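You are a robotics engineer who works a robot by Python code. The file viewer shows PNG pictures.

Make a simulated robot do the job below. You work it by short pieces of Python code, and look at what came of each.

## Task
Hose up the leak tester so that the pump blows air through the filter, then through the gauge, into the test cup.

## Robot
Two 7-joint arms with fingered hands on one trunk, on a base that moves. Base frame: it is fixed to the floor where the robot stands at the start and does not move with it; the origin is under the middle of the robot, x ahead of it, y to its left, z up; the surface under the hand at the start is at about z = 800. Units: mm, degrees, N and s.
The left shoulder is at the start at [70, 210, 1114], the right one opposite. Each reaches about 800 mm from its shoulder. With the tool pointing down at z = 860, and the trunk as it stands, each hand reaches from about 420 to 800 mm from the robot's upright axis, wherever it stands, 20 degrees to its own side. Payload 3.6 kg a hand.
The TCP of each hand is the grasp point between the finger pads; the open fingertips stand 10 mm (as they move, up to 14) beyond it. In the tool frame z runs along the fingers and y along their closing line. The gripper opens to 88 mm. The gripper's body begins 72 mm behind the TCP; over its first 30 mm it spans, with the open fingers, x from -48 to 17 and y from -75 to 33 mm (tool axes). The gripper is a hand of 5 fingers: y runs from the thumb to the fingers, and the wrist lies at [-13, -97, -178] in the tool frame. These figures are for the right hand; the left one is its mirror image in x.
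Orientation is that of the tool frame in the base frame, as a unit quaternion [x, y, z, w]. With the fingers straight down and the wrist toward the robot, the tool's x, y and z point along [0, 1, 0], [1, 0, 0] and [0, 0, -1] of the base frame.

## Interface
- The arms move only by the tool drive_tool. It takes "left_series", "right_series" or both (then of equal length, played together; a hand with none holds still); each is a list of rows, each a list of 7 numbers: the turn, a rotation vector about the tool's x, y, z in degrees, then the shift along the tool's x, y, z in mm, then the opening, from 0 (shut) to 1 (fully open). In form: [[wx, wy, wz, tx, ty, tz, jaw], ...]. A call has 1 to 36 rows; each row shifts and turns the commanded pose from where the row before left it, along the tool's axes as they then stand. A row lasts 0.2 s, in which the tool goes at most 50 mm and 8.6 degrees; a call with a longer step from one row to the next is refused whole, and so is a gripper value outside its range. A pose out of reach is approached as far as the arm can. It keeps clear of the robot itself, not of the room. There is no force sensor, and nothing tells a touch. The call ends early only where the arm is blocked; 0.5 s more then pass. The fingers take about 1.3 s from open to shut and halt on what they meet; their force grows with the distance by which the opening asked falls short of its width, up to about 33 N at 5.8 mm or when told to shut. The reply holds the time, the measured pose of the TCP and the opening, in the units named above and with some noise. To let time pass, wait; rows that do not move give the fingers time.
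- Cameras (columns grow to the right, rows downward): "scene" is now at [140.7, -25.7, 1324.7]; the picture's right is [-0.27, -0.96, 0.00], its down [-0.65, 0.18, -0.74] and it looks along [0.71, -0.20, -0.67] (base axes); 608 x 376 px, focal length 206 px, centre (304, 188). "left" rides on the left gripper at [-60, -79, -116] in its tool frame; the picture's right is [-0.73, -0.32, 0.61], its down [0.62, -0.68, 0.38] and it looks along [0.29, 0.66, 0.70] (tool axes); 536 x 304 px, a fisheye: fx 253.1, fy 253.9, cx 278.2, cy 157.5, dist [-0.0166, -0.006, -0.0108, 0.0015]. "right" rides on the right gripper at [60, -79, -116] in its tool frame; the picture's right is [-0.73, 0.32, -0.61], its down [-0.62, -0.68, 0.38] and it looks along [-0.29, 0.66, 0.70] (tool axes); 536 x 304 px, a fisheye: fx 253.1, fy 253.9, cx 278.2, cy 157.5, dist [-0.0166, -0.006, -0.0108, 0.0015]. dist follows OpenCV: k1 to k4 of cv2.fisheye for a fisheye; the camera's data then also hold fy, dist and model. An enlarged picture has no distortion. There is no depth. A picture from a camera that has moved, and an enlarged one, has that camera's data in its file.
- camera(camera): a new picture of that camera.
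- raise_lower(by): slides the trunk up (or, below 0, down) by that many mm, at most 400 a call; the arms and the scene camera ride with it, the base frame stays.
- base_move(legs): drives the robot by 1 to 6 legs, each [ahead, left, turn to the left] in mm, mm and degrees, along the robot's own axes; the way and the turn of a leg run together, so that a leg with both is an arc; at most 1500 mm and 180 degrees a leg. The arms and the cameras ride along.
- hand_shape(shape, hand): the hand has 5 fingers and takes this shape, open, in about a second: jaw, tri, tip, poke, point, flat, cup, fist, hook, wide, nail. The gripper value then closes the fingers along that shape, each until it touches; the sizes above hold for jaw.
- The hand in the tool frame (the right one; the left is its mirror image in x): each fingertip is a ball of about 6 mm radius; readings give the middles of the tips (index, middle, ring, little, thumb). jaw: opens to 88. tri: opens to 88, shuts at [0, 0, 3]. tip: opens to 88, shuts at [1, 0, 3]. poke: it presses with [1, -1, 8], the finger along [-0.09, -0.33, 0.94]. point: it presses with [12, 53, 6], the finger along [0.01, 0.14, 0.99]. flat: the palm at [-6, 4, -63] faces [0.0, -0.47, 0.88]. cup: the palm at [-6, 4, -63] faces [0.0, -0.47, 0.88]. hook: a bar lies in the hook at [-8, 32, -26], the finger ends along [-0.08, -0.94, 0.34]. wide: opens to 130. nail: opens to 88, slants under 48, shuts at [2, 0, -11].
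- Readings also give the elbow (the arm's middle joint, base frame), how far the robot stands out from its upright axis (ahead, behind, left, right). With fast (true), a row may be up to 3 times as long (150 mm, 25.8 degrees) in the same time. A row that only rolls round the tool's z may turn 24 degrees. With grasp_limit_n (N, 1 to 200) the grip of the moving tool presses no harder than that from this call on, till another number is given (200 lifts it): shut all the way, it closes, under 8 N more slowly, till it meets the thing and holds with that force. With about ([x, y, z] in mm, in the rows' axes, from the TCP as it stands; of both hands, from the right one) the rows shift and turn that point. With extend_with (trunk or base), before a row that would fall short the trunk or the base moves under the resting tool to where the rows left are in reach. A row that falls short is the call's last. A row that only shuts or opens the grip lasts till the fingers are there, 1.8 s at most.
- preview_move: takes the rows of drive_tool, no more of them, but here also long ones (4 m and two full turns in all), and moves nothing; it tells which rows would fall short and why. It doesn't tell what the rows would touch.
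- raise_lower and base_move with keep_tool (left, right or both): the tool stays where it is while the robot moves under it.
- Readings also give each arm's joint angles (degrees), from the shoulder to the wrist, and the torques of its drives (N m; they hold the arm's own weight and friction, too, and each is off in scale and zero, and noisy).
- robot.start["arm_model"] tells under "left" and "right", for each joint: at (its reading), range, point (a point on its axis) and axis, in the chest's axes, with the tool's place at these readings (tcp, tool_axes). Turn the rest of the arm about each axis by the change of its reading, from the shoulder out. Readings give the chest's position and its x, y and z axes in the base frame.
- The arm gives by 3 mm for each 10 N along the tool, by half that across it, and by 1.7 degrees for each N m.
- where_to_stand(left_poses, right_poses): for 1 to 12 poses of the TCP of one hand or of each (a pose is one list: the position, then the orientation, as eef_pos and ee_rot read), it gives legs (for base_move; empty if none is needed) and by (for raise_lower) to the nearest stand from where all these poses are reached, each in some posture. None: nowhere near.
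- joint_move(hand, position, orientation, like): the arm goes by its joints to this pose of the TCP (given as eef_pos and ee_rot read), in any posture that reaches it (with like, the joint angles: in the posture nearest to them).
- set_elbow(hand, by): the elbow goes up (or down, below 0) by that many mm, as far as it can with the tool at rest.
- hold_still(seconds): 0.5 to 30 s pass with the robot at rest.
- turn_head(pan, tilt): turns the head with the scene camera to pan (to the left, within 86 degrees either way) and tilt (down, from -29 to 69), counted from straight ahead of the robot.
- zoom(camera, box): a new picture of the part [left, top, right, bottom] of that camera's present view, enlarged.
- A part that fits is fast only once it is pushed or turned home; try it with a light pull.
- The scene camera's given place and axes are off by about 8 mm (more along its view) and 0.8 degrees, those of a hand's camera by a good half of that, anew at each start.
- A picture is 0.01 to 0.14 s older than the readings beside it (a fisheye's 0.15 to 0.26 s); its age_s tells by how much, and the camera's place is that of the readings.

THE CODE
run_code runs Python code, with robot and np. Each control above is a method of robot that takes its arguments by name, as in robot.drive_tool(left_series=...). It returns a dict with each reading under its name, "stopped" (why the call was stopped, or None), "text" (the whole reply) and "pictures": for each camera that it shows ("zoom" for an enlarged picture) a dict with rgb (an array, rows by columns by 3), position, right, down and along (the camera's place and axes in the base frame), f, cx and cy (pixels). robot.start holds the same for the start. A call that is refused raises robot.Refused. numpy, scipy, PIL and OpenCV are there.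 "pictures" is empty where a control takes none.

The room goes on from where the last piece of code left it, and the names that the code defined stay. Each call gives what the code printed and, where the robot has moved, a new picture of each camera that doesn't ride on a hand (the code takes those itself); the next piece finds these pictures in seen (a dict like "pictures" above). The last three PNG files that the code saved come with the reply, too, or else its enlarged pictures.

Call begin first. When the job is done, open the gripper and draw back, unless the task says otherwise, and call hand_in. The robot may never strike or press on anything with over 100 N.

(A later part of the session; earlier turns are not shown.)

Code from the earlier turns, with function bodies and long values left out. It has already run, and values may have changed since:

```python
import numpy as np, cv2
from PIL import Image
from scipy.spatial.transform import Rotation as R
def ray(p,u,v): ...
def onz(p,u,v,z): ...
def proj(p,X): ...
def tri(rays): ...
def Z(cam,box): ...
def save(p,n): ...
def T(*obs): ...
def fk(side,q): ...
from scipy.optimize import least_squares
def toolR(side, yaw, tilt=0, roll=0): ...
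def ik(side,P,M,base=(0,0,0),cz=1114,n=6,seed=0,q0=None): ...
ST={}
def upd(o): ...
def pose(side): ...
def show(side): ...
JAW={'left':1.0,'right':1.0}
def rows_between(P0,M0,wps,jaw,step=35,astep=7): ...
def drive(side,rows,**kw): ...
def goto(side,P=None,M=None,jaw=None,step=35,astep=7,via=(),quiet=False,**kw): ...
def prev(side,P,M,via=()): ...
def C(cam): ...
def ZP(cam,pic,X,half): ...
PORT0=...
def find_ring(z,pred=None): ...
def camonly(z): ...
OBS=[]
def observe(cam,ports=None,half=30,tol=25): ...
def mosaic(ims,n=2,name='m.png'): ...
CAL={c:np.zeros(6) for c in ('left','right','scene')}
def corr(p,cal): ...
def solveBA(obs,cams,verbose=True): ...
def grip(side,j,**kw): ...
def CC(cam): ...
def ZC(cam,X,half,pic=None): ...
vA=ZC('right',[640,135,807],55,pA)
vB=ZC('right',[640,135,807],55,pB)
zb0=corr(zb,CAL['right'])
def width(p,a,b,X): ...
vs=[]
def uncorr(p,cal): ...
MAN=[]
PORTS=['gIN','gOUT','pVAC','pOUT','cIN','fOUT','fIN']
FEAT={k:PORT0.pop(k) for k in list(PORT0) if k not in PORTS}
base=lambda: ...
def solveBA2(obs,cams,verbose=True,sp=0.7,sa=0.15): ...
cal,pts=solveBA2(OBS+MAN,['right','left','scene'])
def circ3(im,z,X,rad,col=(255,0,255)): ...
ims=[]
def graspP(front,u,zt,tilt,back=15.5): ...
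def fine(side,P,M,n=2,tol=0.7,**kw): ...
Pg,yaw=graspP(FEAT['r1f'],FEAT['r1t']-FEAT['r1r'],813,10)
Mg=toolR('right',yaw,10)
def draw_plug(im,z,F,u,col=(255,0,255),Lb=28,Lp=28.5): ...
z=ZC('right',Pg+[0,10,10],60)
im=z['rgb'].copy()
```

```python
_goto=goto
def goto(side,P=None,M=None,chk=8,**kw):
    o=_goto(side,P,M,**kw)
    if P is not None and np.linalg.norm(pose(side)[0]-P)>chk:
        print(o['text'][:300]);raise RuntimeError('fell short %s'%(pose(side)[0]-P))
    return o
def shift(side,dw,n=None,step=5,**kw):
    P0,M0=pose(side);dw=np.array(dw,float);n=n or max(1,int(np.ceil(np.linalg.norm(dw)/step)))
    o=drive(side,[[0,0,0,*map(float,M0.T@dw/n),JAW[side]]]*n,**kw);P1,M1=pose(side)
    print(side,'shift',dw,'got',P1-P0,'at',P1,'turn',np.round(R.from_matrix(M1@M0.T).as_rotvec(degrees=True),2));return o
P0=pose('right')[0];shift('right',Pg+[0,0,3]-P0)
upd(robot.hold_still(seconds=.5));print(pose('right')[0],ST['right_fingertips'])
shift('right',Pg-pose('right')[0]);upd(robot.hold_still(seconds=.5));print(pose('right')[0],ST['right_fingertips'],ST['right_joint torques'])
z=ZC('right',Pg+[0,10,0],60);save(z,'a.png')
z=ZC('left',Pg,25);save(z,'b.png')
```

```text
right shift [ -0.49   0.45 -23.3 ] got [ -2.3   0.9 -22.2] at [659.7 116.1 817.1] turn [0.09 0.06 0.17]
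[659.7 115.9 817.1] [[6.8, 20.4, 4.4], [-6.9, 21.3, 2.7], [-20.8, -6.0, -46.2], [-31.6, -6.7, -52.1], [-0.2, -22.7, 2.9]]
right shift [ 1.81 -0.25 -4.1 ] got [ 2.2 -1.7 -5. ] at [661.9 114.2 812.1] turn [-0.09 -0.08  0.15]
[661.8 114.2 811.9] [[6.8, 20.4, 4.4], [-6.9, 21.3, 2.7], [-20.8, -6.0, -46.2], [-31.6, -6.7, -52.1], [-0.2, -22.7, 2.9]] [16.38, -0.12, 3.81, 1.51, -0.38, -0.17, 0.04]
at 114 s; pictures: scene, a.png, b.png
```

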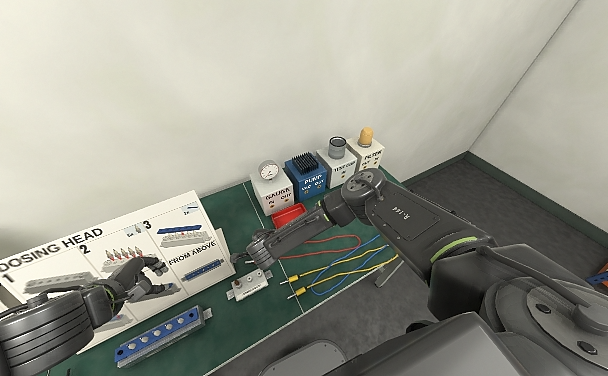

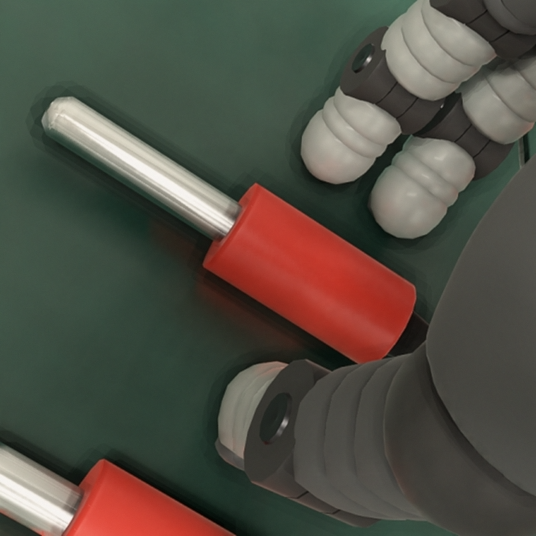

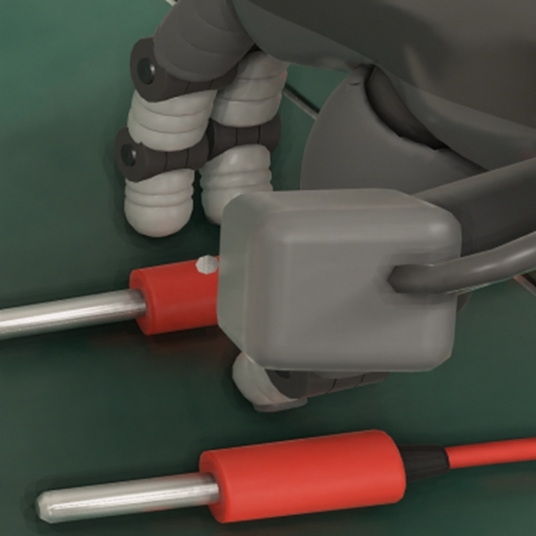

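```python
grip('right',0.0,grasp_limit_n=15);upd(robot.hold_still(seconds=.5));print(pose('right')[0],ST['right_opening'],ST['right_fingertips'])
a=ZC('right',Pg+[0,10,0],60);b=ZC('left',Pg,25);mosaic([a['rgb'],b['rgb']])
```

```text
[661.8 114.5 812.2] 7.6 [[7.4, 7.9, 4.4], [-8.8, 9.2, 2.5], [-21.2, -5.9, -52.3], [-30.0, -6.1, -57.3], [-0.9, -10.4, 2.0]]
at 116 s; pictures: scene, m.png
```

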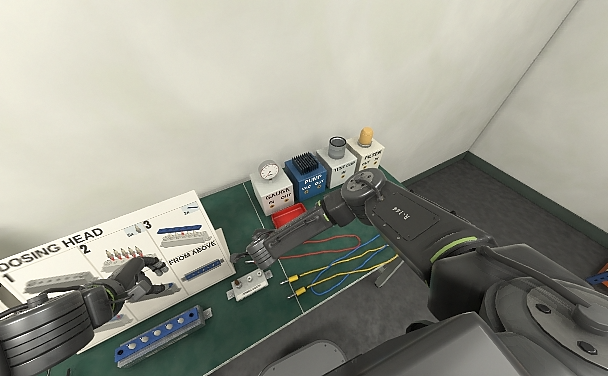

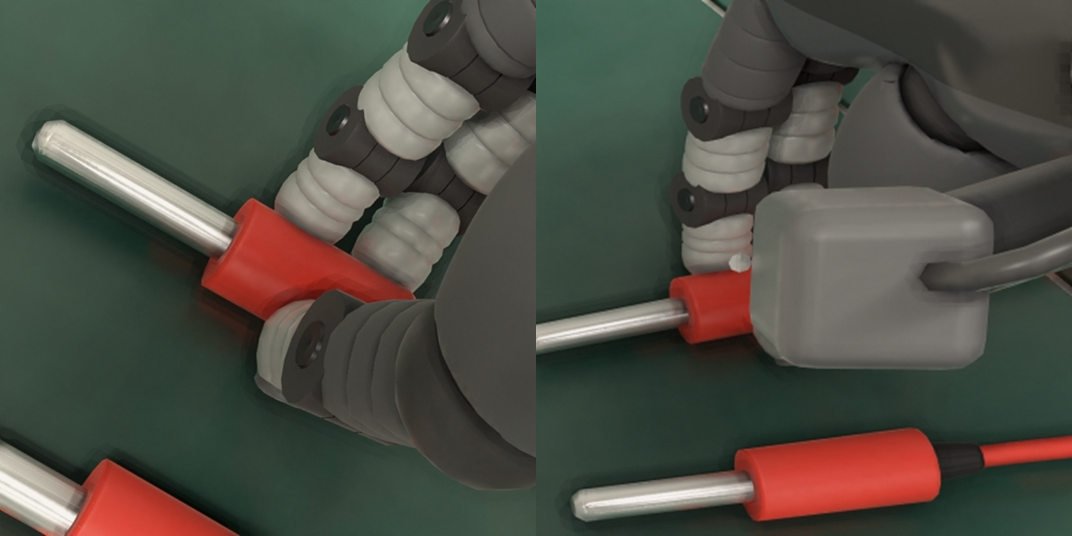

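```python
def plane_of(z,p1,p2):
    o,d1=ray(z,*p1);o,d2=ray(z,*p2);n=np.cross(d1,d2);n/=np.linalg.norm(n);return o,n
def axis_from(z1,l1,z2,l2):
    o1,n1=plane_of(z1,*l1);o2,n2=plane_of(z2,*l2);u=np.cross(n1,n2);s=np.linalg.norm(u);u/=s
    pts=[]
    for p in l1:
        o,d=ray(z1,*p);pts.append(o+d*((o2-o)@n2)/(d@n2))
    return pts,np.degrees(np.arcsin(s))
(tp,fr),ang=axis_from(a,[(45,139),(227.5,242)],b,[(0,336),(150,310)]);P,M=pose('right')
print(tp,fr,ang,M.T@(tp-P),M.T@(fr-P),T((a,227.5,242),(b,150,310)))
im=a['rgb'].copy();im2=b['rgb'].copy()
for i in (0,1,4): circ3(im,a,P+M@ST['right_fingertips'][i],6);circ3(im2,b,P+M@ST['right_fingertips'][i],6)
mosaic([im,im2])
print(width(a,(252,199),(203,285),fr),width(b,(143,277),(155,343),fr))
```

```text
[611.4  166.38 905.  ] [ 511.93  213.59 1084.38] 1.9333085340524534 [ 53.23 -61.44 -85.06] [ 104.92 -169.19 -258.32] (array([660.47, 132.89, 812.82]), array([0.2, 0.2]))
16.428023604405308 3.0949345266708495
at 116 s; pictures: m.png
```

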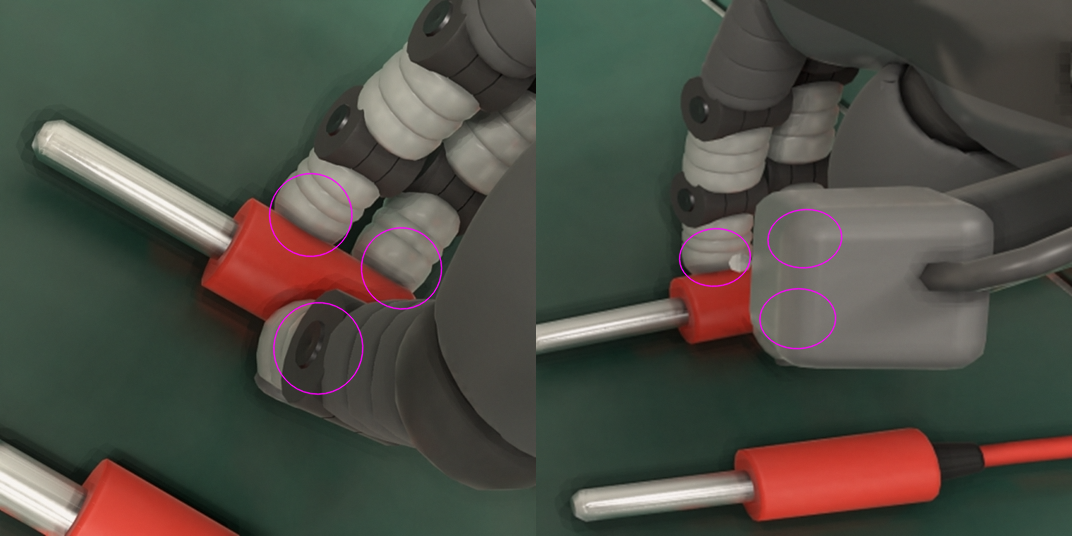

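```python
shift('right',[0,0,25],step=6);upd(robot.hold_still(seconds=.5));print(pose('right')[0],ST['right_opening'],ST['right_fingertips'])
a2=ZC('right',pose('right')[0]+[0,10,0],60)
sc=ZC('scene',pose('right')[0],20)
mosaic([a2['rgb'],sc['rgb']])
```

```text
right shift [ 0.  0. 25.] got [ 0.3  1.6 24.3] at [662.1 116.1 836.5] turn [ 0.18  0.15 -0.14]
[662.5 116.1 836.7] 7.1 [[7.4, 7.9, 4.4], [-7.0, 9.9, 3.8], [-20.9, -4.2, -54.5], [-30.7, -4.2, -59.1], [-0.6, -10.9, 1.6]]
at 118 s; pictures: scene, m.png
```

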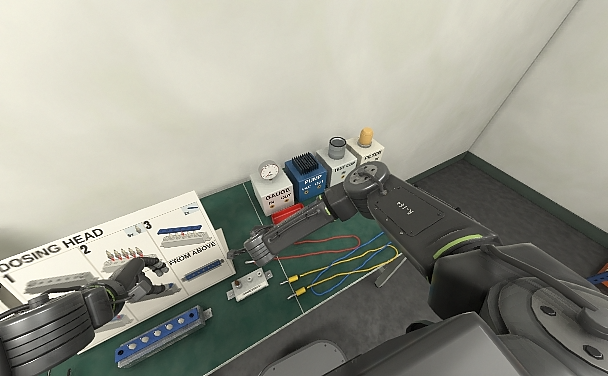

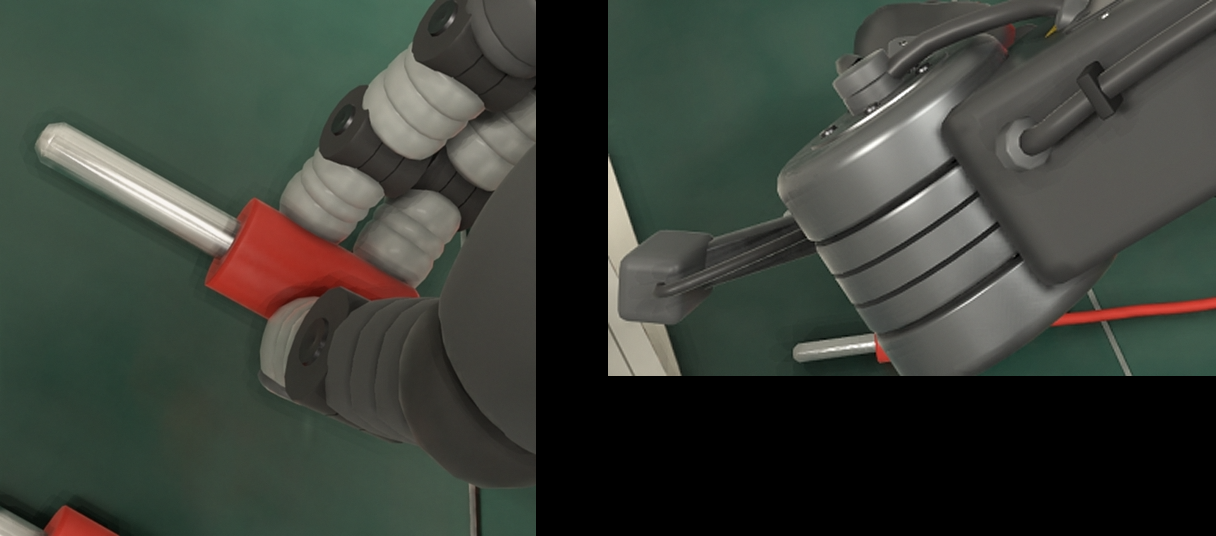

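```python
goto('right',[650,90,910],toolR('right',70,10),step=20)
goto('right',[640,-120,920],toolR('right',15,10,25),step=20,astep=5,via=[([640,-40,920],toolR('right',50,10,15))])
a=CC('right');save(a,'a.png');print(ST['right_opening'])
```

```text
right at [649.5  91.1 908.7] err [-0.5  1.1 -1.3] ang [ 0.3  -0.44  0.1 ] q [78.0, 22.3, -115.2, 107.2, 29.4, -76.2, 128.4] open 7.1
right at [ 639.7 -120.6  920.7] err [-0.3 -0.6  0.7] ang [-0.38  0.22 -0.  ] q [81.9, 54.8, -111.7, 109.2, 59.5, -69.0, 144.6] open 0.1
0.1
at 123 s; pictures: scene, a.png
```

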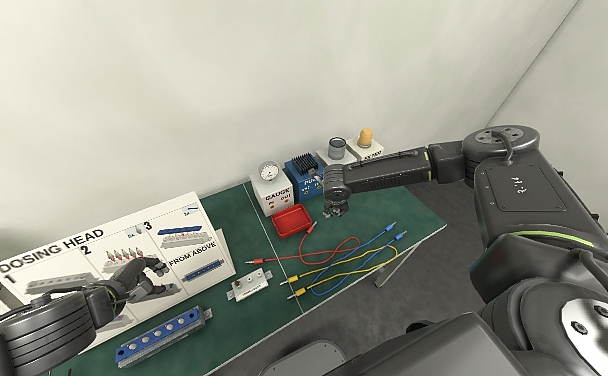

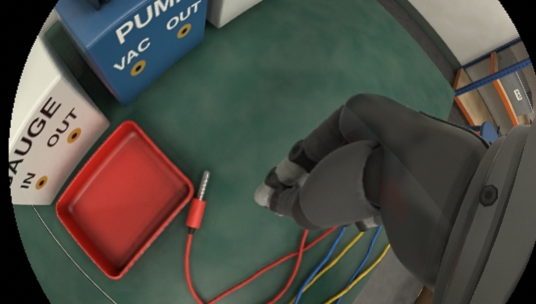

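```python
print(onz(a,207,171,809),onz(a,199,200,809),onz(a,194,228,809))
X=onz(a,199,200,809)
v1=ZC('right',X,55);save(v1,'a.png');sc=ZC('scene',X,45);save(sc,'b.png')
print(ST['right_fingertips'])
```

```text
[ 686.39 -113.63  809.  ] [670.54 -87.89 809.  ] [653.82 -64.63 809.  ]
[[2.4, 0.2, 2.8], [-10.9, 2.5, 3.2], [-20.2, -5.3, -51.9], [-30.6, -7.1, -57.0], [-2.9, 2.6, 0.5]]
at 123 s; pictures: a.png, b.png
```

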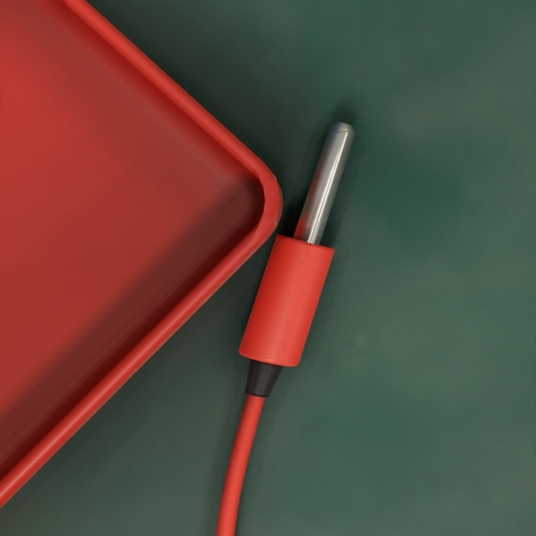

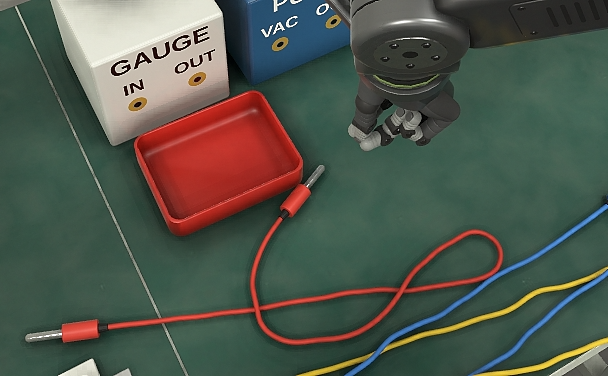

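```python
grip('right',0.25)
Mt=toolR('right',65,0)
goto('right',[690,-230,860],Mt,via=[([660,-200,920],toolR('right',40,5,10))])
goto('right',[690,-230,816],Mt,step=12)
for i in range(9):
    P0,M0=pose('right');drive('right',[[0,0,0,0,0,1.5,0.25]]);upd(robot.hold_still(seconds=.5));P,M=pose('right')
    ft=np.array(ST['right_fingertips'])[[0,1,4]];print(i,P,(P+ft@M.T)[:,2],ST['right_joint torques'],ST['right_opening'])
    if i>1 and P0[2]-P[2]<0.35 and last<0.6: break
    last=P0[2]-P[2]
save(ZC('right',P,60),'a.png')
shift('right',[0,0,30],step=10)
```

```text
right at [ 690.2 -230.5  858.9] err [ 0.2 -0.5 -1.1] ang [0.25 0.03 0.09] q [79.6, 56.2, -123.5, 94.3, 27.7, -46.3, 104.6] open 20.9
right at [ 690.5 -229.2  817. ] err [0.5 0.8 1. ] ang [0.25 0.03 0.09] q [73.8, 51.7, -123.7, 87.1, 23.4, -42.8, 110.0] open 20.9
0 [ 690.1 -230.7  816. ] [811.88 813.56 813.13] [15.29, 1.68, 3.48, -0.16, -0.25, -0.15, 0.02] 20.9
1 [ 691.2 -230.3  813.6] [809.49 811.13 810.74] [14.94, 1.98, 3.51, -0.09, -0.28, -0.17, 0.04] 20.9
2 [ 689.9 -230.1  812.6] [808.48 810.16 809.73] [15.01, 1.67, 3.32, -0.06, -0.27, -0.16, 0.04] 20.9
3 [ 690.4 -230.8  811.5] [807.39 809.03 808.64] [14.87, 1.75, 3.35, -0.22, -0.24, -0.14, 0.05] 20.9
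4 [ 689.4 -227.9  809.7] [806.49 807.23 807.74] [14.17, 1.87, 2.98, 0.16, -0.12, -0.11, -0.02] 21.5
5 [ 689.4 -227.9  809.5] [806.71 807.07 807.51] [12.11, 2.15, 2.59, 0.04, -0.04, -0.07, -0.02] 22.6
6 [ 689.5 -227.9  809.6] [806.39 807.13 807.74] [10.65, 1.35, 2.0, 0.36, 0.14, 0.06, -0.08] 22.3
right shift [ 0.  0. 30.] got [-1.1 -1.8 27.3] at [ 688.4 -229.7  836.9] turn [-0.25 -0.03  0.1 ]
at 137 s; pictures: scene, a.png
```

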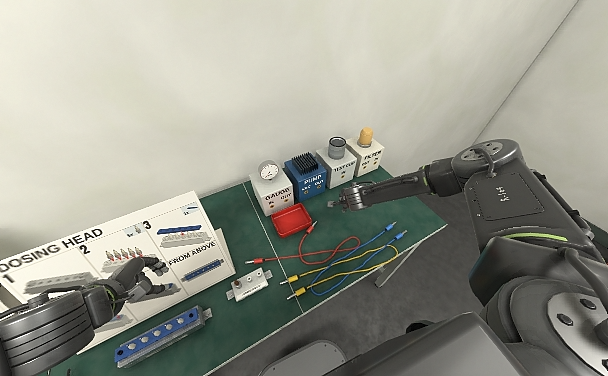

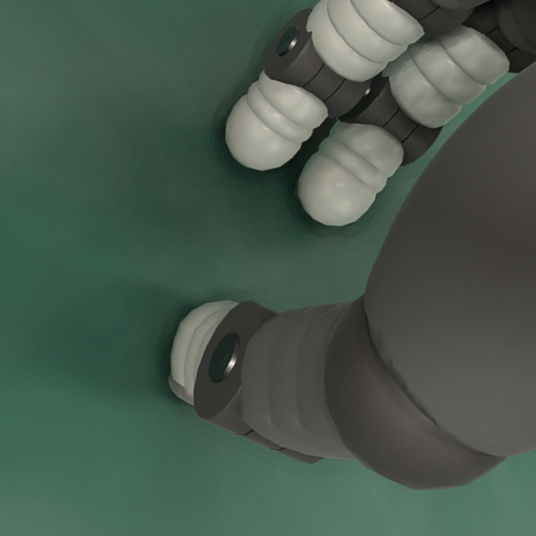

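```python
old=np.array([4.86,2.5,0.23,-0.07,-0.26,0.14])
rc=lambda p:corr(uncorr(p,old),CAL['right'])
print('holder corner',T((rc(vA),264,447),(rc(vB),378,406),(rc(vs[0]),221,464),(rc(vs[1]),199,493),(rc(vs[2]),221,180)))
print('bracket',T((rc(vB),479,454),(rc(vs[2]),273,209),(rc(zb0),227,478)))
Pg,yaw=graspP(FEAT['r2f'],FEAT['r2t']-FEAT['r2r'],810.5,5);Mg=toolR('right',yaw,5);print(Pg,yaw)
print(ik('right',Pg,Mg,base(),ST['chest position'][2],n=1,q0=ST['right_joint angles']))
goto('right',Pg+[0,0,35],Mg,via=[([680,-200,900],None),(Pg+[0,-40,95],Mg)]);fine('right',Pg+[0,0,25],Mg)
z=ZC('right',Pg+[0,10,10],70);im=z['rgb'].copy();draw_plug(im,z,FEAT['r2f']*[1,1,0]+[0,0,807.5],(FEAT['r2t']-FEAT['r2r'])*[1,1,0],Lb=29,Lp=29);Image.fromarray(im).save('a.png')
```

```text
holder corner (array([595.28, 125.01, 806.71]), array([0.6, 0.8, 2.3, 0.7, 2.7]))
bracket (array([578.32, 100.59, 804.17]), array([0.5, 0.4, 0.8]))
[619.44 127.24 810.5 ] 75.55281791059438
[(np.float64(0.0), 7, array([  62.,   12., -115.,   91.,   21.,  -74.,  123.]), array([ 333., -250., -152.]))]
right at [620.9 127.4 845. ] err [ 1.46  0.16 -0.5 ] ang [-0.14 -0.32 -0.2 ] q [72.7, 10.6, -121.8, 97.0, 28.0, -75.0, 129.3] open 21.7
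right fine [617.7 126.8 834.3] [-1.74 -0.44 -1.2 ] [ 0.21 -0.2  -0.28]
at 143 s; pictures: scene, a.png
```

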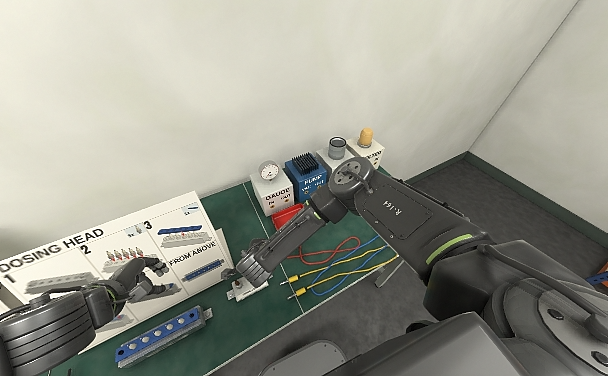

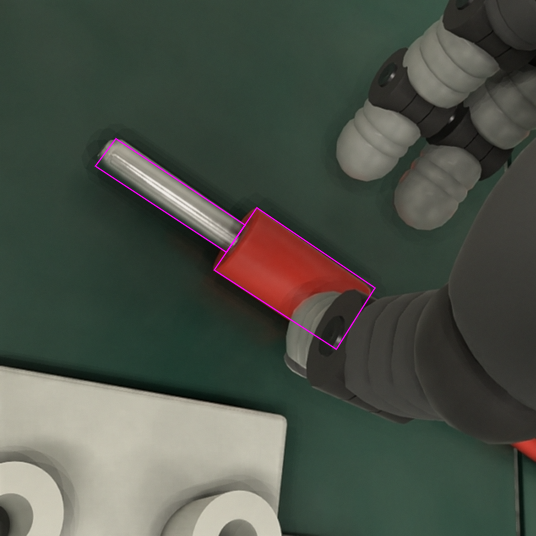

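```python
print('corner',T((rc(vs[0]),221,464),(z,287,417)))
grip('right',0.24)
def descend(side,Pg,zs=(22,12,6,2,0),last=-1.0):
    for dz in zs:
        P0,M0=pose(side);d=Pg+[0,0,dz]-P0
        n=max(1,int(np.ceil(np.linalg.norm(d)/5)));drive(side,[[0,0,0,*map(float,M0.T@d/n),JAW[side]]]*n);upd(robot.hold_still(seconds=.5))
        P,M=pose(side);print(dz,P-Pg,ST[side+'_joint torques'][:4],ST[side+'_opening'])
    if last: 
        P0,M0=pose(side);drive(side,[[0,0,0,*map(float,M0.T@[0,0,last]),JAW[side]]]);upd(robot.hold_still(seconds=.5));print('last',pose(side)[0]-Pg,ST[side+'_joint torques'][:4],ST[side+'_fingertips'])
descend('right',Pg+[1,-.2,-0.5],zs=(16,9,4,0))
a=ZC('right',Pg+[0,10,0],60);save(a,'a.png')
```

```text
corner (array([593.54, 126.53, 811.33]), array([0.5, 0.5]))
16 [ 0.86  0.76 16.5 ] [16.18, -0.07, 3.72, 1.46] 21.5
9 [0.46 0.46 7.9 ] [16.0, -0.17, 3.54, 1.39] 21.5
4 [-1.34 -0.94  4.6 ] [15.94, -0.51, 3.85, 1.46] 21.5
0 [ 0.06 -0.74  0.1 ] [15.47, -0.32, 3.39, 1.23] 21.5
last [ 0.96 -1.14 -0.6 ] [14.24, -0.69, 3.45, 1.1] [[8.7, 15.8, 2.9], [-7.0, 15.4, 2.9], [-20.9, -5.6, -46.3], [-30.7, -7.3, -51.9], [-0.2, -17.6, 2.7]]
at 150 s; pictures: scene, a.png
```

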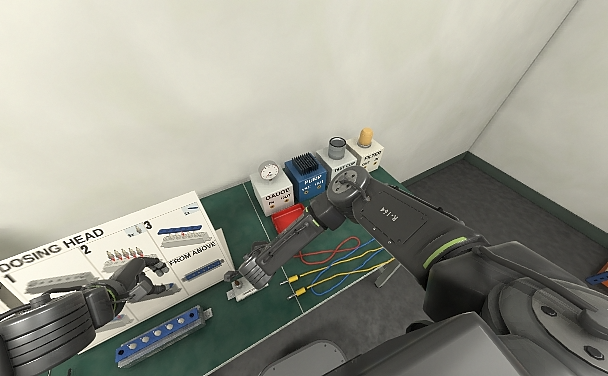

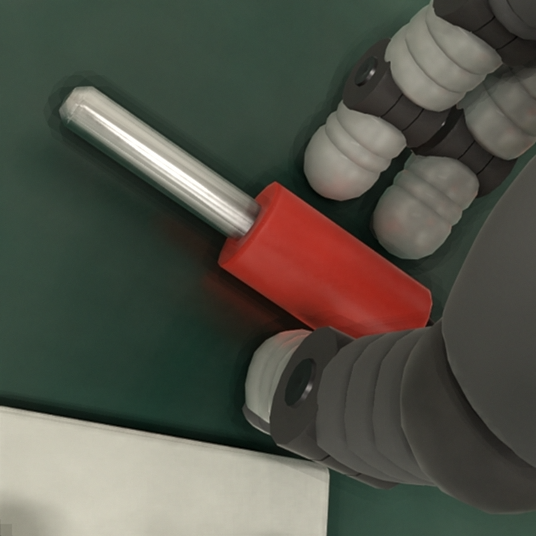

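```python
grip('right',0.0,grasp_limit_n=15);upd(robot.hold_still(seconds=.5));print(pose('right')[0],ST['right_opening'],ST['right_fingertips'],ST['right_joint torques'])
a=ZC('right',Pg+[0,10,0],60)
shift('right',[0,0,12],step=4);upd(robot.hold_still(seconds=2));print(pose('right')[0],ST['right_opening'],ST['right_fingertips'],ST['right_joint torques'])
b=ZC('right',pose('right')[0]+[0,10,0],60)
mosaic([a['rgb'],b['rgb']])
```

```text
[622.3 127.2 810. ] 9.7 [[6.3, 9.7, 2.4], [-7.2, 10.8, 3.8], [-20.1, -6.7, -50.2], [-30.4, -7.4, -55.7], [-0.7, -9.2, 2.1]] [13.88, 0.1, 2.95, 1.37, 0.08, -0.09, -0.03]
right shift [ 0.  0. 12.] got [-0.5  0.1 12.9] at [621.8 127.3 822.9] turn [ 0.    0.   -0.09]
[621.8 127.1 822.7] 8.3 [[5.9, 10.5, 3.0], [-8.0, 10.4, 2.8], [-22.5, -4.2, -55.2], [-31.9, -5.2, -58.5], [-0.6, -10.3, 2.6]] [15.95, -0.4, 3.82, 1.36, -0.36, -0.25, 0.04]
at 154 s; pictures: scene, m.png
```

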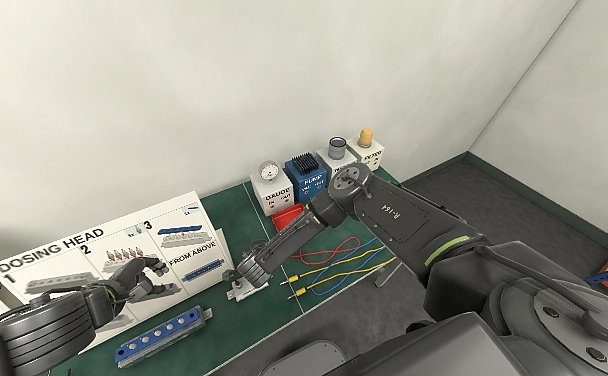

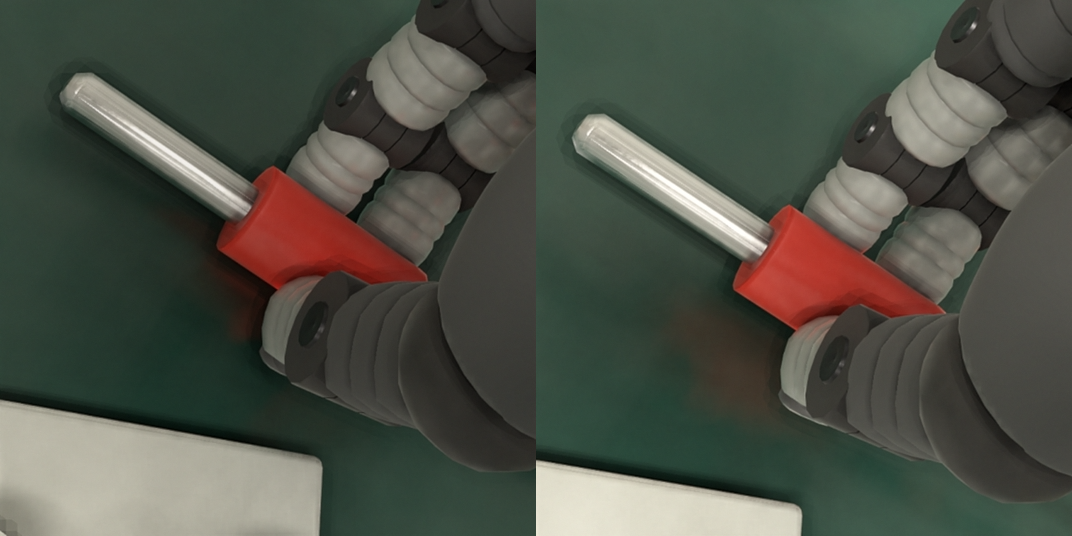

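```python
YAWB=5.8;dB=np.array([np.cos(np.radians(YAWB)),np.sin(np.radians(YAWB)),0]);tB=np.array([-dB[1],dB[0],0]);O_B=PORT0['gIN']*[1,1,0]
def boxdist(p,lo,hi): return np.linalg.norm(np.maximum(0,np.maximum(np.array(lo)-p,p-np.array(hi))),axis=-1)
def envdist(X):
    X=np.atleast_2d(X);p=np.c_[(X-O_B)@dB,(X-O_B)@tB,X[:,2]]
    ds=[boxdist(p,[-365,-650,760],[200,1500,801]),boxdist(p,[0,-545,800],[120,35,925]),boxdist(p,[20,-510,900],[100,10,1020]),boxdist(p,[-125,-100,800],[-10,35,832]),boxdist(p,[130,-2000,0],[300,2000,2000]),boxdist(p,[-255,95,800],[-175,260,850])]
    for k in range(8):
        ds.append(boxdist(p,[-185+k*21,180,800],[60,800,800+(k+1)*35]))
    return np.min(ds,axis=0)
def handpts(side,P,M):
    L=[(0,45,0,14),(0,-45,0,14),(-14,35,-30,32),(-10,-35,-35,25),(-14,0,-75,45),(-14,-40,-110,45),(-13,-70,-145,45),(-13,-97,-178,52),(62,-79,-116,22),(30,-85,-140,15)]
    L=np.array(L,float)
    if side=='left': L[:,0]*=-1
    return P+L[:,:3]@M.T,L[:,3]
def armpts(side,q,b,cz):
    p,Rm,pts=fk(side,q);Rb=R.from_euler('z',b[2],degrees=True).as_matrix();W=lambda x:Rb@x+[b[0]+1,b[1],cz]
    X,r=handpts(side,W(p),Rb@Rm)
    F=[W(pts[5]+(pts[3]-pts[5])*t) for t in (.2,.4,.6,.8,1)]+[W(pts[3]+(pts[1]-pts[3])*t) for t in (.3,.6)]
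    return np.r_[X,F],np.r_[r,[45,45,50,55,70,70,70]]
def gap(A,B): return np.min(np.linalg.norm(A[0][:,None]-B[0][None],axis=2)-A[1][:,None]-B[1][None])
def plan_cam(side,camP,target,others=(),b=None,cz=None,top=4,uvs=((390,140),(350,100),(440,170)),q0=None):
    b=b or base();cz=cz or ST['chest position'][2];sg=-1 if side=='left' else 1
    A=np.c_[[-.73,.32*sg,-.61*sg],[-.62*sg,-.68,.38],[-.29*sg,.66,.70]];A=R.from_matrix(A).as_matrix();cp=np.array([60*sg,-79,-116.])
    v=np.array(target,float)-camP;v/=np.linalg.norm(v);res=[]
    for u0,v0 in uvs:
        if side=='right': u0=556-u0
        ax,ay=(u0-278)/253,(v0-157)/253;th=np.hypot(ax,ay);dc=A@np.array([ax/th*np.sin(th),ay/th*np.sin(th),np.cos(th)])
        R0=R.align_vectors([v],[dc])[0].as_matrix()
        for ro in range(0,360,30):
            M=R.from_rotvec(v*np.radians(ro)).as_matrix()@R0;P=camP-M@cp
            X,r=handpts(side,P,M)
            if np.min(envdist(X)-r)<25 or any(gap((X,r),o)<30 for o in others): continue
            for o in ik(side,P,M,b,cz,n=2,q0=q0 if q0 is not None else ST[side+'_joint angles']):
                if o[0]>0.5: continue
                Aa=armpts(side,o[2],b,cz);c=min([np.min(envdist(Aa[0])-Aa[1])]+[gap(Aa,x) for x in others])
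                res.append((min(o[1],20)+min(c,80)/4-np.abs(o[2]-np.array(q0 if q0 is not None else ST[side+'_joint angles'])).max()/15,o[1],c,P,M,o[2],(u0,v0,ro)))
    res.sort(key=lambda x:-x[0])
    for x in res[:top]: print(round(x[0],1),'margin',x[1],'clear',round(x[2]),x[3],x[5],x[6],'tz',x[4][:,2])
    return res
def cur(side): return armpts(side,ST[side+'_joint angles'],base(),ST['chest position'][2])
shift('right',[0,0,45],step=8);show('left')
res=plan_cam('left',np.array([420,400,930.]),pose('right')[0],[cur('right')])
```

```text
right shift [ 0.  0. 45.] got [ 0.6 -1.5 44.7] at [622.4 125.6 867.4] turn [0. 0. 0.]
left t 155.8 pos [565.4, 318.1, 1017.8] rot [0.638, 0.758, -0.086, 0.102] open 25.6 q [96.9, 72.2, -123.3, 144.1, 27.5, -61.4, 106.7] elb [356.6, 614.2, 1280.8]
28.2 margin 20 clear 69 [480.97 265.9  969.97] [  41.   70. -119.  124. -109.  -48.   10.] (350, 100, 210) tz [ 0.86 -0.37  0.34]
28.1 margin 18 clear 83 [466.5  257.92 960.78] [  42.   74. -115.  126. -121.  -35.   32.] (390, 140, 180) tz [ 0.85 -0.5   0.17]
27.9 margin 22 clear 73 [478.94 274.41 993.65] [-28.  70. -26. 122.  -1.  40. -48.] (440, 170, 120) tz [ 0.82 -0.57 -0.06]
26.8 margin 19 clear 92 [444.08 254.36 968.82] [-23.  73. -39. 125.  -7.  30. -77.] (440, 170, 150) tz [ 0.76 -0.65  0.09]
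at 156 s; pictures: scene
```

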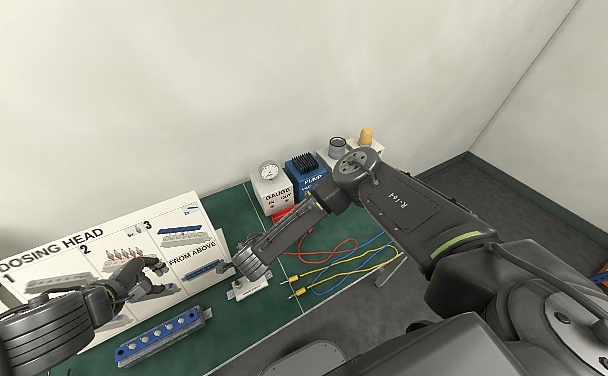

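```python
def pathclear(side,wps,others=()):
    P,M=pose(side);ce=1e9;co=1e9
    for row in rows_between(P,M,wps,0,15,4):
        P=P+M@row[3:6];M=M@R.from_rotvec(row[:3],degrees=True).as_matrix();A=handpts(side,P,M)
        ce=min(ce,np.min(envdist(A[0])-A[1]))
        for o in others: co=min(co,gap(A,o))
    return round(ce),round(co)
def prevq(side,wps):
    P0,M0=pose(side);rows=rows_between(P0,M0,wps,JAW[side],50,8)
    try: return robot.preview_move(**{side+'_series':rows})['text'].split('\n')[0][:330]
    except Exception as e: return 'ERR '+str(e)
for x in res[:4]:
    print(pathclear('left',[(x[3],x[4])],[cur('right')]),prevq('left',[(x[3],x[4])]))
```

```text
(49, 19) left hand would fall short: row 1, 2, 3, 4, 5, 6, 7, 8, 9, 10, 11, 12, 13, 14, 15, 16, 17, 18, 19, 20, 21, 22, 23 (row 1: joint 4 at its end (1 is at the shoulder); short by 6.0 mm and 8.0 degrees; another posture of the arm reaches the last pose; with extend_with the robot looks for a place from which the rows are in reach)
(50, 22) left hand would fall short: row 1, 2, 3, 4, 5, 6, 7, 8, 9, 10, 11, 12, 13, 14, 15, 16, 17, 18, 19, 20, 22 (row 1: joint 4 at its end (1 is at the shoulder); short by 7.0 mm and 8.0 degrees; another posture of the arm reaches the last pose; with extend_with the robot looks for a place from which the rows are in reach)
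(50, 43) left hand would fall short: row 1, 2, 3, 4, 5, 6, 7, 8, 9, 10, 11, 12, 13, 14, 15, 16, 17, 19 (row 1: joint 4 at its end (1 is at the shoulder); short by 6.0 mm and 8.0 degrees; another posture of the arm reaches the last pose; with extend_with the robot looks for a place from which the rows are in reach)
(50, 34) left hand would fall short: row 1, 2, 3, 4, 5, 6, 7, 8, 9, 10, 11, 12, 13, 14, 15, 16, 17, 18, 19 (row 1: joint 4 at its end (1 is at the shoulder); short by 7.0 mm and 8.0 degrees; another posture of the arm reaches the last pose; with extend_with the robot looks for a place from which the rows are in reach)
at 156 s; pictures: scene
```

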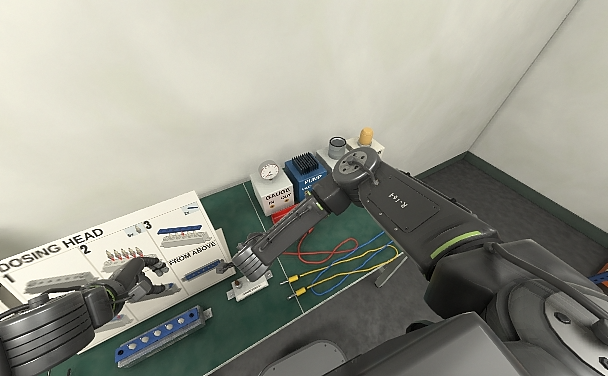

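```python
def fkw(side,q,b=None,cz=None):
    b=b or base();cz=cz or ST['chest position'][2];p,Rm,_=fk(side,q);Rb=R.from_euler('z',b[2],degrees=True).as_matrix();return Rb@p+[b[0]+1,b[1],cz],Rb@Rm
def jpath(side,qs,others=(),n=8):
    q0=np.array(ST[side+'_joint angles']);wps=[];ce=co=1e9
    for q1 in qs:
        for t in np.linspace(0,1,n+1)[1:]:
            q=q0+(np.array(q1)-q0)*t;wps.append(fkw(side,q));A=armpts(side,q,base(),ST['chest position'][2])
            ce=min(ce,np.min(envdist(A[0])-A[1]))
            for o in others: co=min(co,gap(A,o))
        q0=np.array(q1)
    return wps,round(ce),round(co)
for x in res[:4]:
    wps,ce,co=jpath('left',[x[5]],[cur('right')]);print(ce,co,np.array([w[0] for w in wps]).round().tolist());print(prevq('left',wps))
```

```text
17 25 [[584.0, 332.0, 1005.0], [597.0, 341.0, 993.0], [604.0, 345.0, 985.0], [602.0, 342.0, 979.0], [590.0, 331.0, 976.0], [566.0, 314.0, 973.0], [528.0, 292.0, 970.0], [475.0, 268.0, 966.0]]
every row is in reach
24 12 [[588.0, 326.0, 1013.0], [603.0, 329.0, 1008.0], [608.0, 327.0, 1004.0], [603.0, 319.0, 1001.0], [587.0, 307.0, 996.0], [559.0, 291.0, 989.0], [519.0, 273.0, 978.0], [466.0, 256.0, 963.0]]
every row is in reach
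52 -16 [[558.0, 282.0, 1005.0], [552.0, 254.0, 995.0], [546.0, 235.0, 988.0], [541.0, 226.0, 985.0], [535.0, 226.0, 984.0], [524.0, 236.0, 985.0], [506.0, 253.0, 988.0], [478.0, 276.0, 994.0]]
every row is in reach
53 -17 [[554.0, 291.0, 999.0], [545.0, 270.0, 981.0], [537.0, 255.0, 968.0], [529.0, 245.0, 959.0], [518.0, 241.0, 954.0], [501.0, 242.0, 954.0], [475.0, 246.0, 958.0], [439.0, 256.0, 965.0]]
every row is in reach
at 156 s; pictures: scene
```

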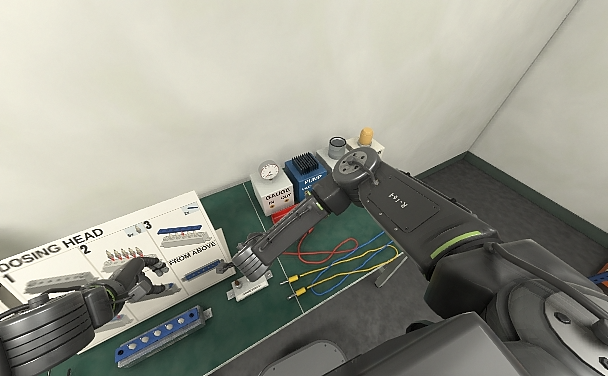

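```python
x=res[2];wps,_,_=jpath('left',[x[5]])
n=len(wps);w2=[(w[0]+np.array([0,85,0])*min(1,1.6*np.sin(np.pi*(i+1)/n)),w[1]) for i,w in enumerate(wps)]
c=pathclear('left',w2,[cur('right')]);t=prevq('left',w2);print(c,t)
if min(c)>30 and t.startswith('every'):
    goto('left',w2[-1][0],w2[-1][1],via=w2[:-1],step=25,astep=6);upd(robot.hold_still(seconds=.5))
    pl=CC('left');save(pl,'a.png');b=ZC('left',pose('right')[0],25,pl);save(b,'b.png')
```

```text
(47, 42) every row is in reach
left at [476.9 273.2 994.2] err [-1.21 -3.12  0.61] ang [ 0.27 -0.02  0.03] q [50.7, 79.4, -115.6, 123.1, 32.9, 45.5, -79.5] open 25.6
at 164 s; pictures: scene, a.png, b.png
```

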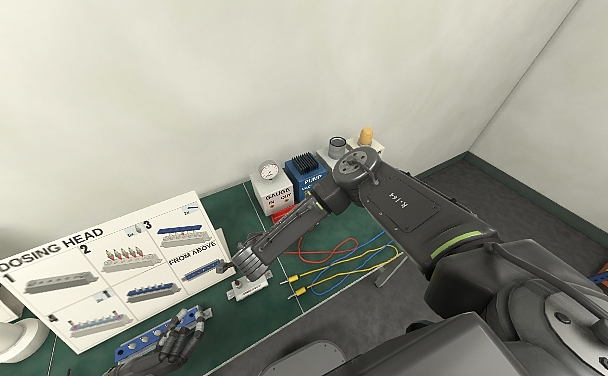

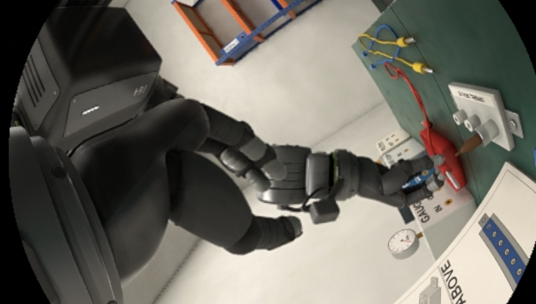

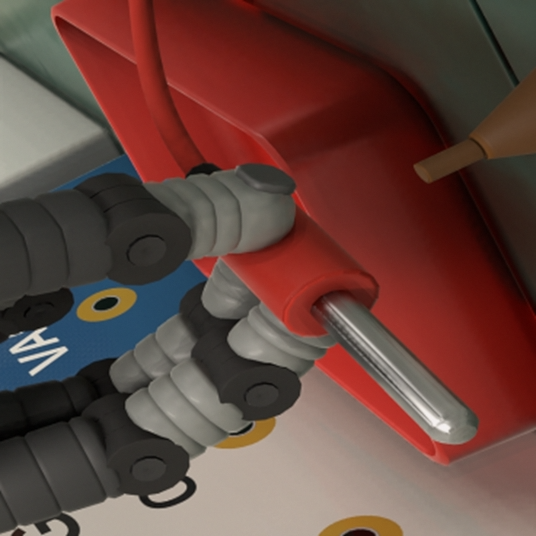

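```python
def rect(z,X,mm=0.15,size=(600,450),xdir=None):
    X=np.array(X,float);v=X-z['position'];L=np.linalg.norm(v);v/=L
    r=np.cross(v,[0,0,1.]) if xdir is None else np.array(xdir,float)-v*(v@xdir)
    r/=np.linalg.norm(r);d=np.cross(v,r);f=L/mm
    q=dict(position=z['position'],right=r,down=d,along=v,f=f,cx=size[0]/2,cy=size[1]/2)
    K1=np.array([[z['f'],0,z['cx']],[0,z['f'],z['cy']],[0,0,1]]);K2=np.array([[f,0,q['cx']],[0,f,q['cy']],[0,0,1]])
    H=K1@np.c_[z['right'],z['down'],z['along']].T@np.c_[r,d,v]@np.linalg.inv(K2)
    q['rgb']=cv2.warpPerspective(z['rgb'],H,size,flags=cv2.INTER_CUBIC|cv2.WARP_INVERSE_MAP);return q
def grid(im,step=50):
    im=im.copy()
    for x in range(0,im.shape[1],step):
        cv2.line(im,(x,0),(x,6),(255,255,0),1);cv2.putText(im,str(x),(x+2,16),0,0.33,(255,255,0),1)
    for y in range(step,im.shape[0],step):
        cv2.line(im,(0,y),(6,y),(255,255,0),1);cv2.putText(im,str(y),(8,y+4),0,0.33,(255,255,0),1)
    return im
P,M=pose('right');Xc=P+M@[20,0,3]
a=rect(ZC('right',Xc,60),Xc,xdir=M[:,0]);b=rect(ZC('left',Xc,28),Xc)
save(a,'a.png');save(b,'b.png');print(ST['right_opening'],ST['right_fingertips'])
```

```text
8.3 [[8.1, 10.2, 3.4], [-6.5, 11.3, 2.6], [-22.5, -4.2, -55.2], [-31.9, -5.2, -58.5], [0.2, -10.0, 1.8]]
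at 164 s; pictures: a.png, b.png
```

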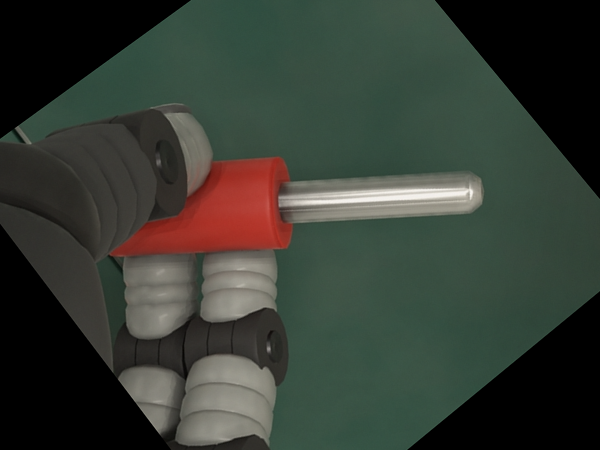

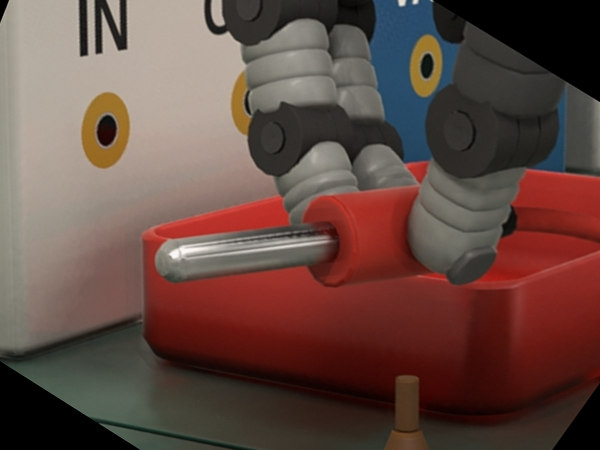

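```python
def inhand(side,a,la,b,lb):
    P,M=pose(side);(tp,fr),ang=axis_from(a,la,b,lb);t2=T((a,*la[0]),(b,*lb[0]));f2=T((a,*la[1]),(b,*lb[1]))
    u=(tp-fr)/np.linalg.norm(tp-fr)
    print('stereo angle',round(ang),'tip',M.T@(tp-P),M.T@(t2[0]-P),t2[1],'front',M.T@(fr-P),M.T@(f2[0]-P),f2[1],'len',np.linalg.norm(tp-fr).round(1),'u tool',np.round(M.T@u,3),'world yaw,pitch',np.degrees([np.arctan2(u[1],u[0]),np.arcsin(u[2])]))
    return M.T@(tp-P),M.T@u
tipH,uH=inhand('right',a,[(483,191.5),(282,202.5)],b,[(163,262),(326,241.5)])
def look2(side,Xt=(20,0,3),ha=60,hb=28,mm=0.15):
    P,M=pose(side);sg=1 if side=='right' else -1;Xc=P+M@(np.array(Xt)*[sg,1,1]);oth='left' if side=='right' else 'right'
    return rect(ZC(side,Xc,ha),Xc,mm,xdir=M[:,0]*sg),rect(ZC(oth,Xc,hb),Xc,mm)
grip('right',0.0,grasp_limit_n=24);upd(robot.hold_still(seconds=3));print(ST['right_opening'],ST['right_fingertips'])
a,b=look2('right');mosaic([a['rgb'],b['rgb']])
```

```text
stereo angle 43 tip [46.92 -2.99  7.21] [46.68 -3.45  6.9 ] [0.3 0.3] front [17.12 -2.63  5.18] [17.07 -2.74  5.11] [0.1 0.1] len 29.9 u tool [ 1.   -0.01  0.07] world yaw,pitch [76.13  1.21]
0.0 [[5.0, -0.4, 1.8], [-8.8, -7.2, -2.4], [-21.7, -3.7, -52.8], [-31.0, -6.5, -56.8], [-0.9, 11.3, -2.4]]
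at 170 s; pictures: scene, m.png
```

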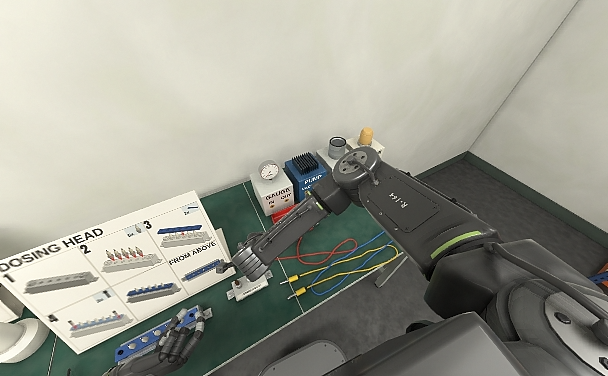

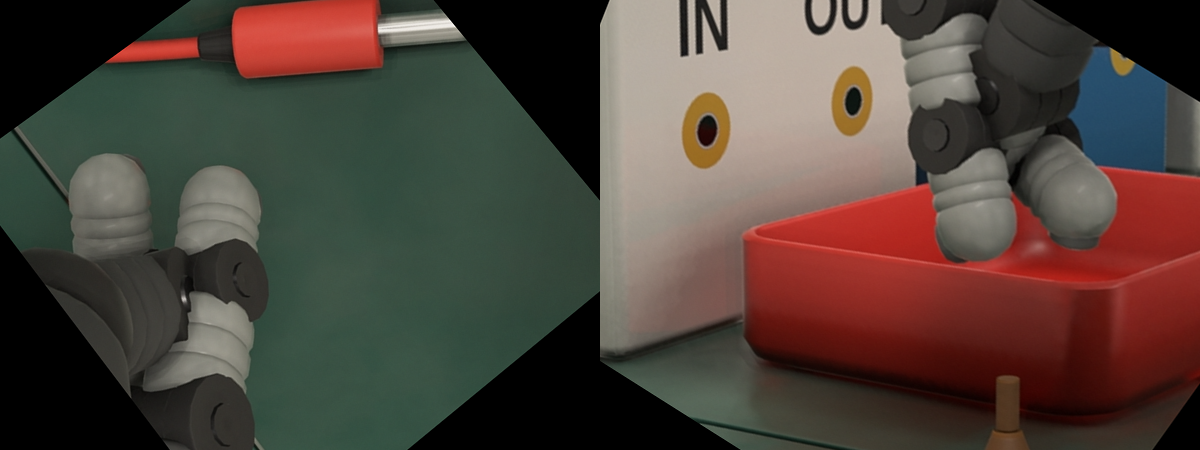

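```python
grip('right',0.4,grasp_limit_n=6)
shift('right',[0,0,20],step=10)
ims=[]
for sh,js in (('tri',(0.25,0.13)),('nail',(0.4,0.27,0.16,0.05))):
    upd(robot.hand_shape(shape=sh,hand='right'))
    for j in js:
        grip('right',j);upd(robot.hold_still(seconds=.5));print(sh,j,ST['right_opening'],ST['right_fingertips'])
        P,M=pose('right');Xc=P+M@[0,0,-15];ims.append(rect(ZC('left',Xc,40),Xc,0.25,(400,340))['rgb'])
mosaic(ims,3)
```

```text
right shift [ 0.  0. 20.] got [-0.9  1.6 18.7] at [621.4 127.3 886.2] turn [ 0.07 -0.09 -0.  ]
tri 0.25 24.0 [[7.5, 16.4, 2.5], [-6.5, 16.6, 3.1], [-21.1, -5.9, -47.3], [-30.3, -6.9, -52.2], [-0.1, -17.9, 2.3]]
tri 0.13 11.6 [[6.9, 12.7, 3.2], [-7.5, 12.0, 2.8], [-21.1, -5.9, -47.3], [-30.3, -6.9, -52.2], [-0.2, -11.4, 1.6]]
nail 0.4 34.8 [[0.8, 24.6, -10.2], [-7.6, -2.1, -38.5], [-21.2, -5.5, -46.3], [-31.3, -7.5, -52.2], [1.1, -25.6, -11.0]]
nail 0.27 25.4 [[1.5, 17.5, -10.8], [-7.6, -2.6, -39.9], [-21.0, -5.8, -45.5], [-30.1, -7.9, -52.4], [0.7, -18.8, -11.9]]
nail 0.16 14.9 [[1.9, 13.3, -9.4], [-6.5, -3.5, -39.3], [-19.7, -6.1, -46.3], [-30.1, -7.9, -52.4], [1.4, -15.0, -11.9]]
nail 0.05 6.1 [[2.9, 8.8, -10.8], [-7.1, -4.1, -39.5], [-21.1, -6.0, -46.0], [-30.1, -7.9, -52.4], [2.1, -9.0, -11.4]]
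at 193 s; pictures: scene, m.png
```

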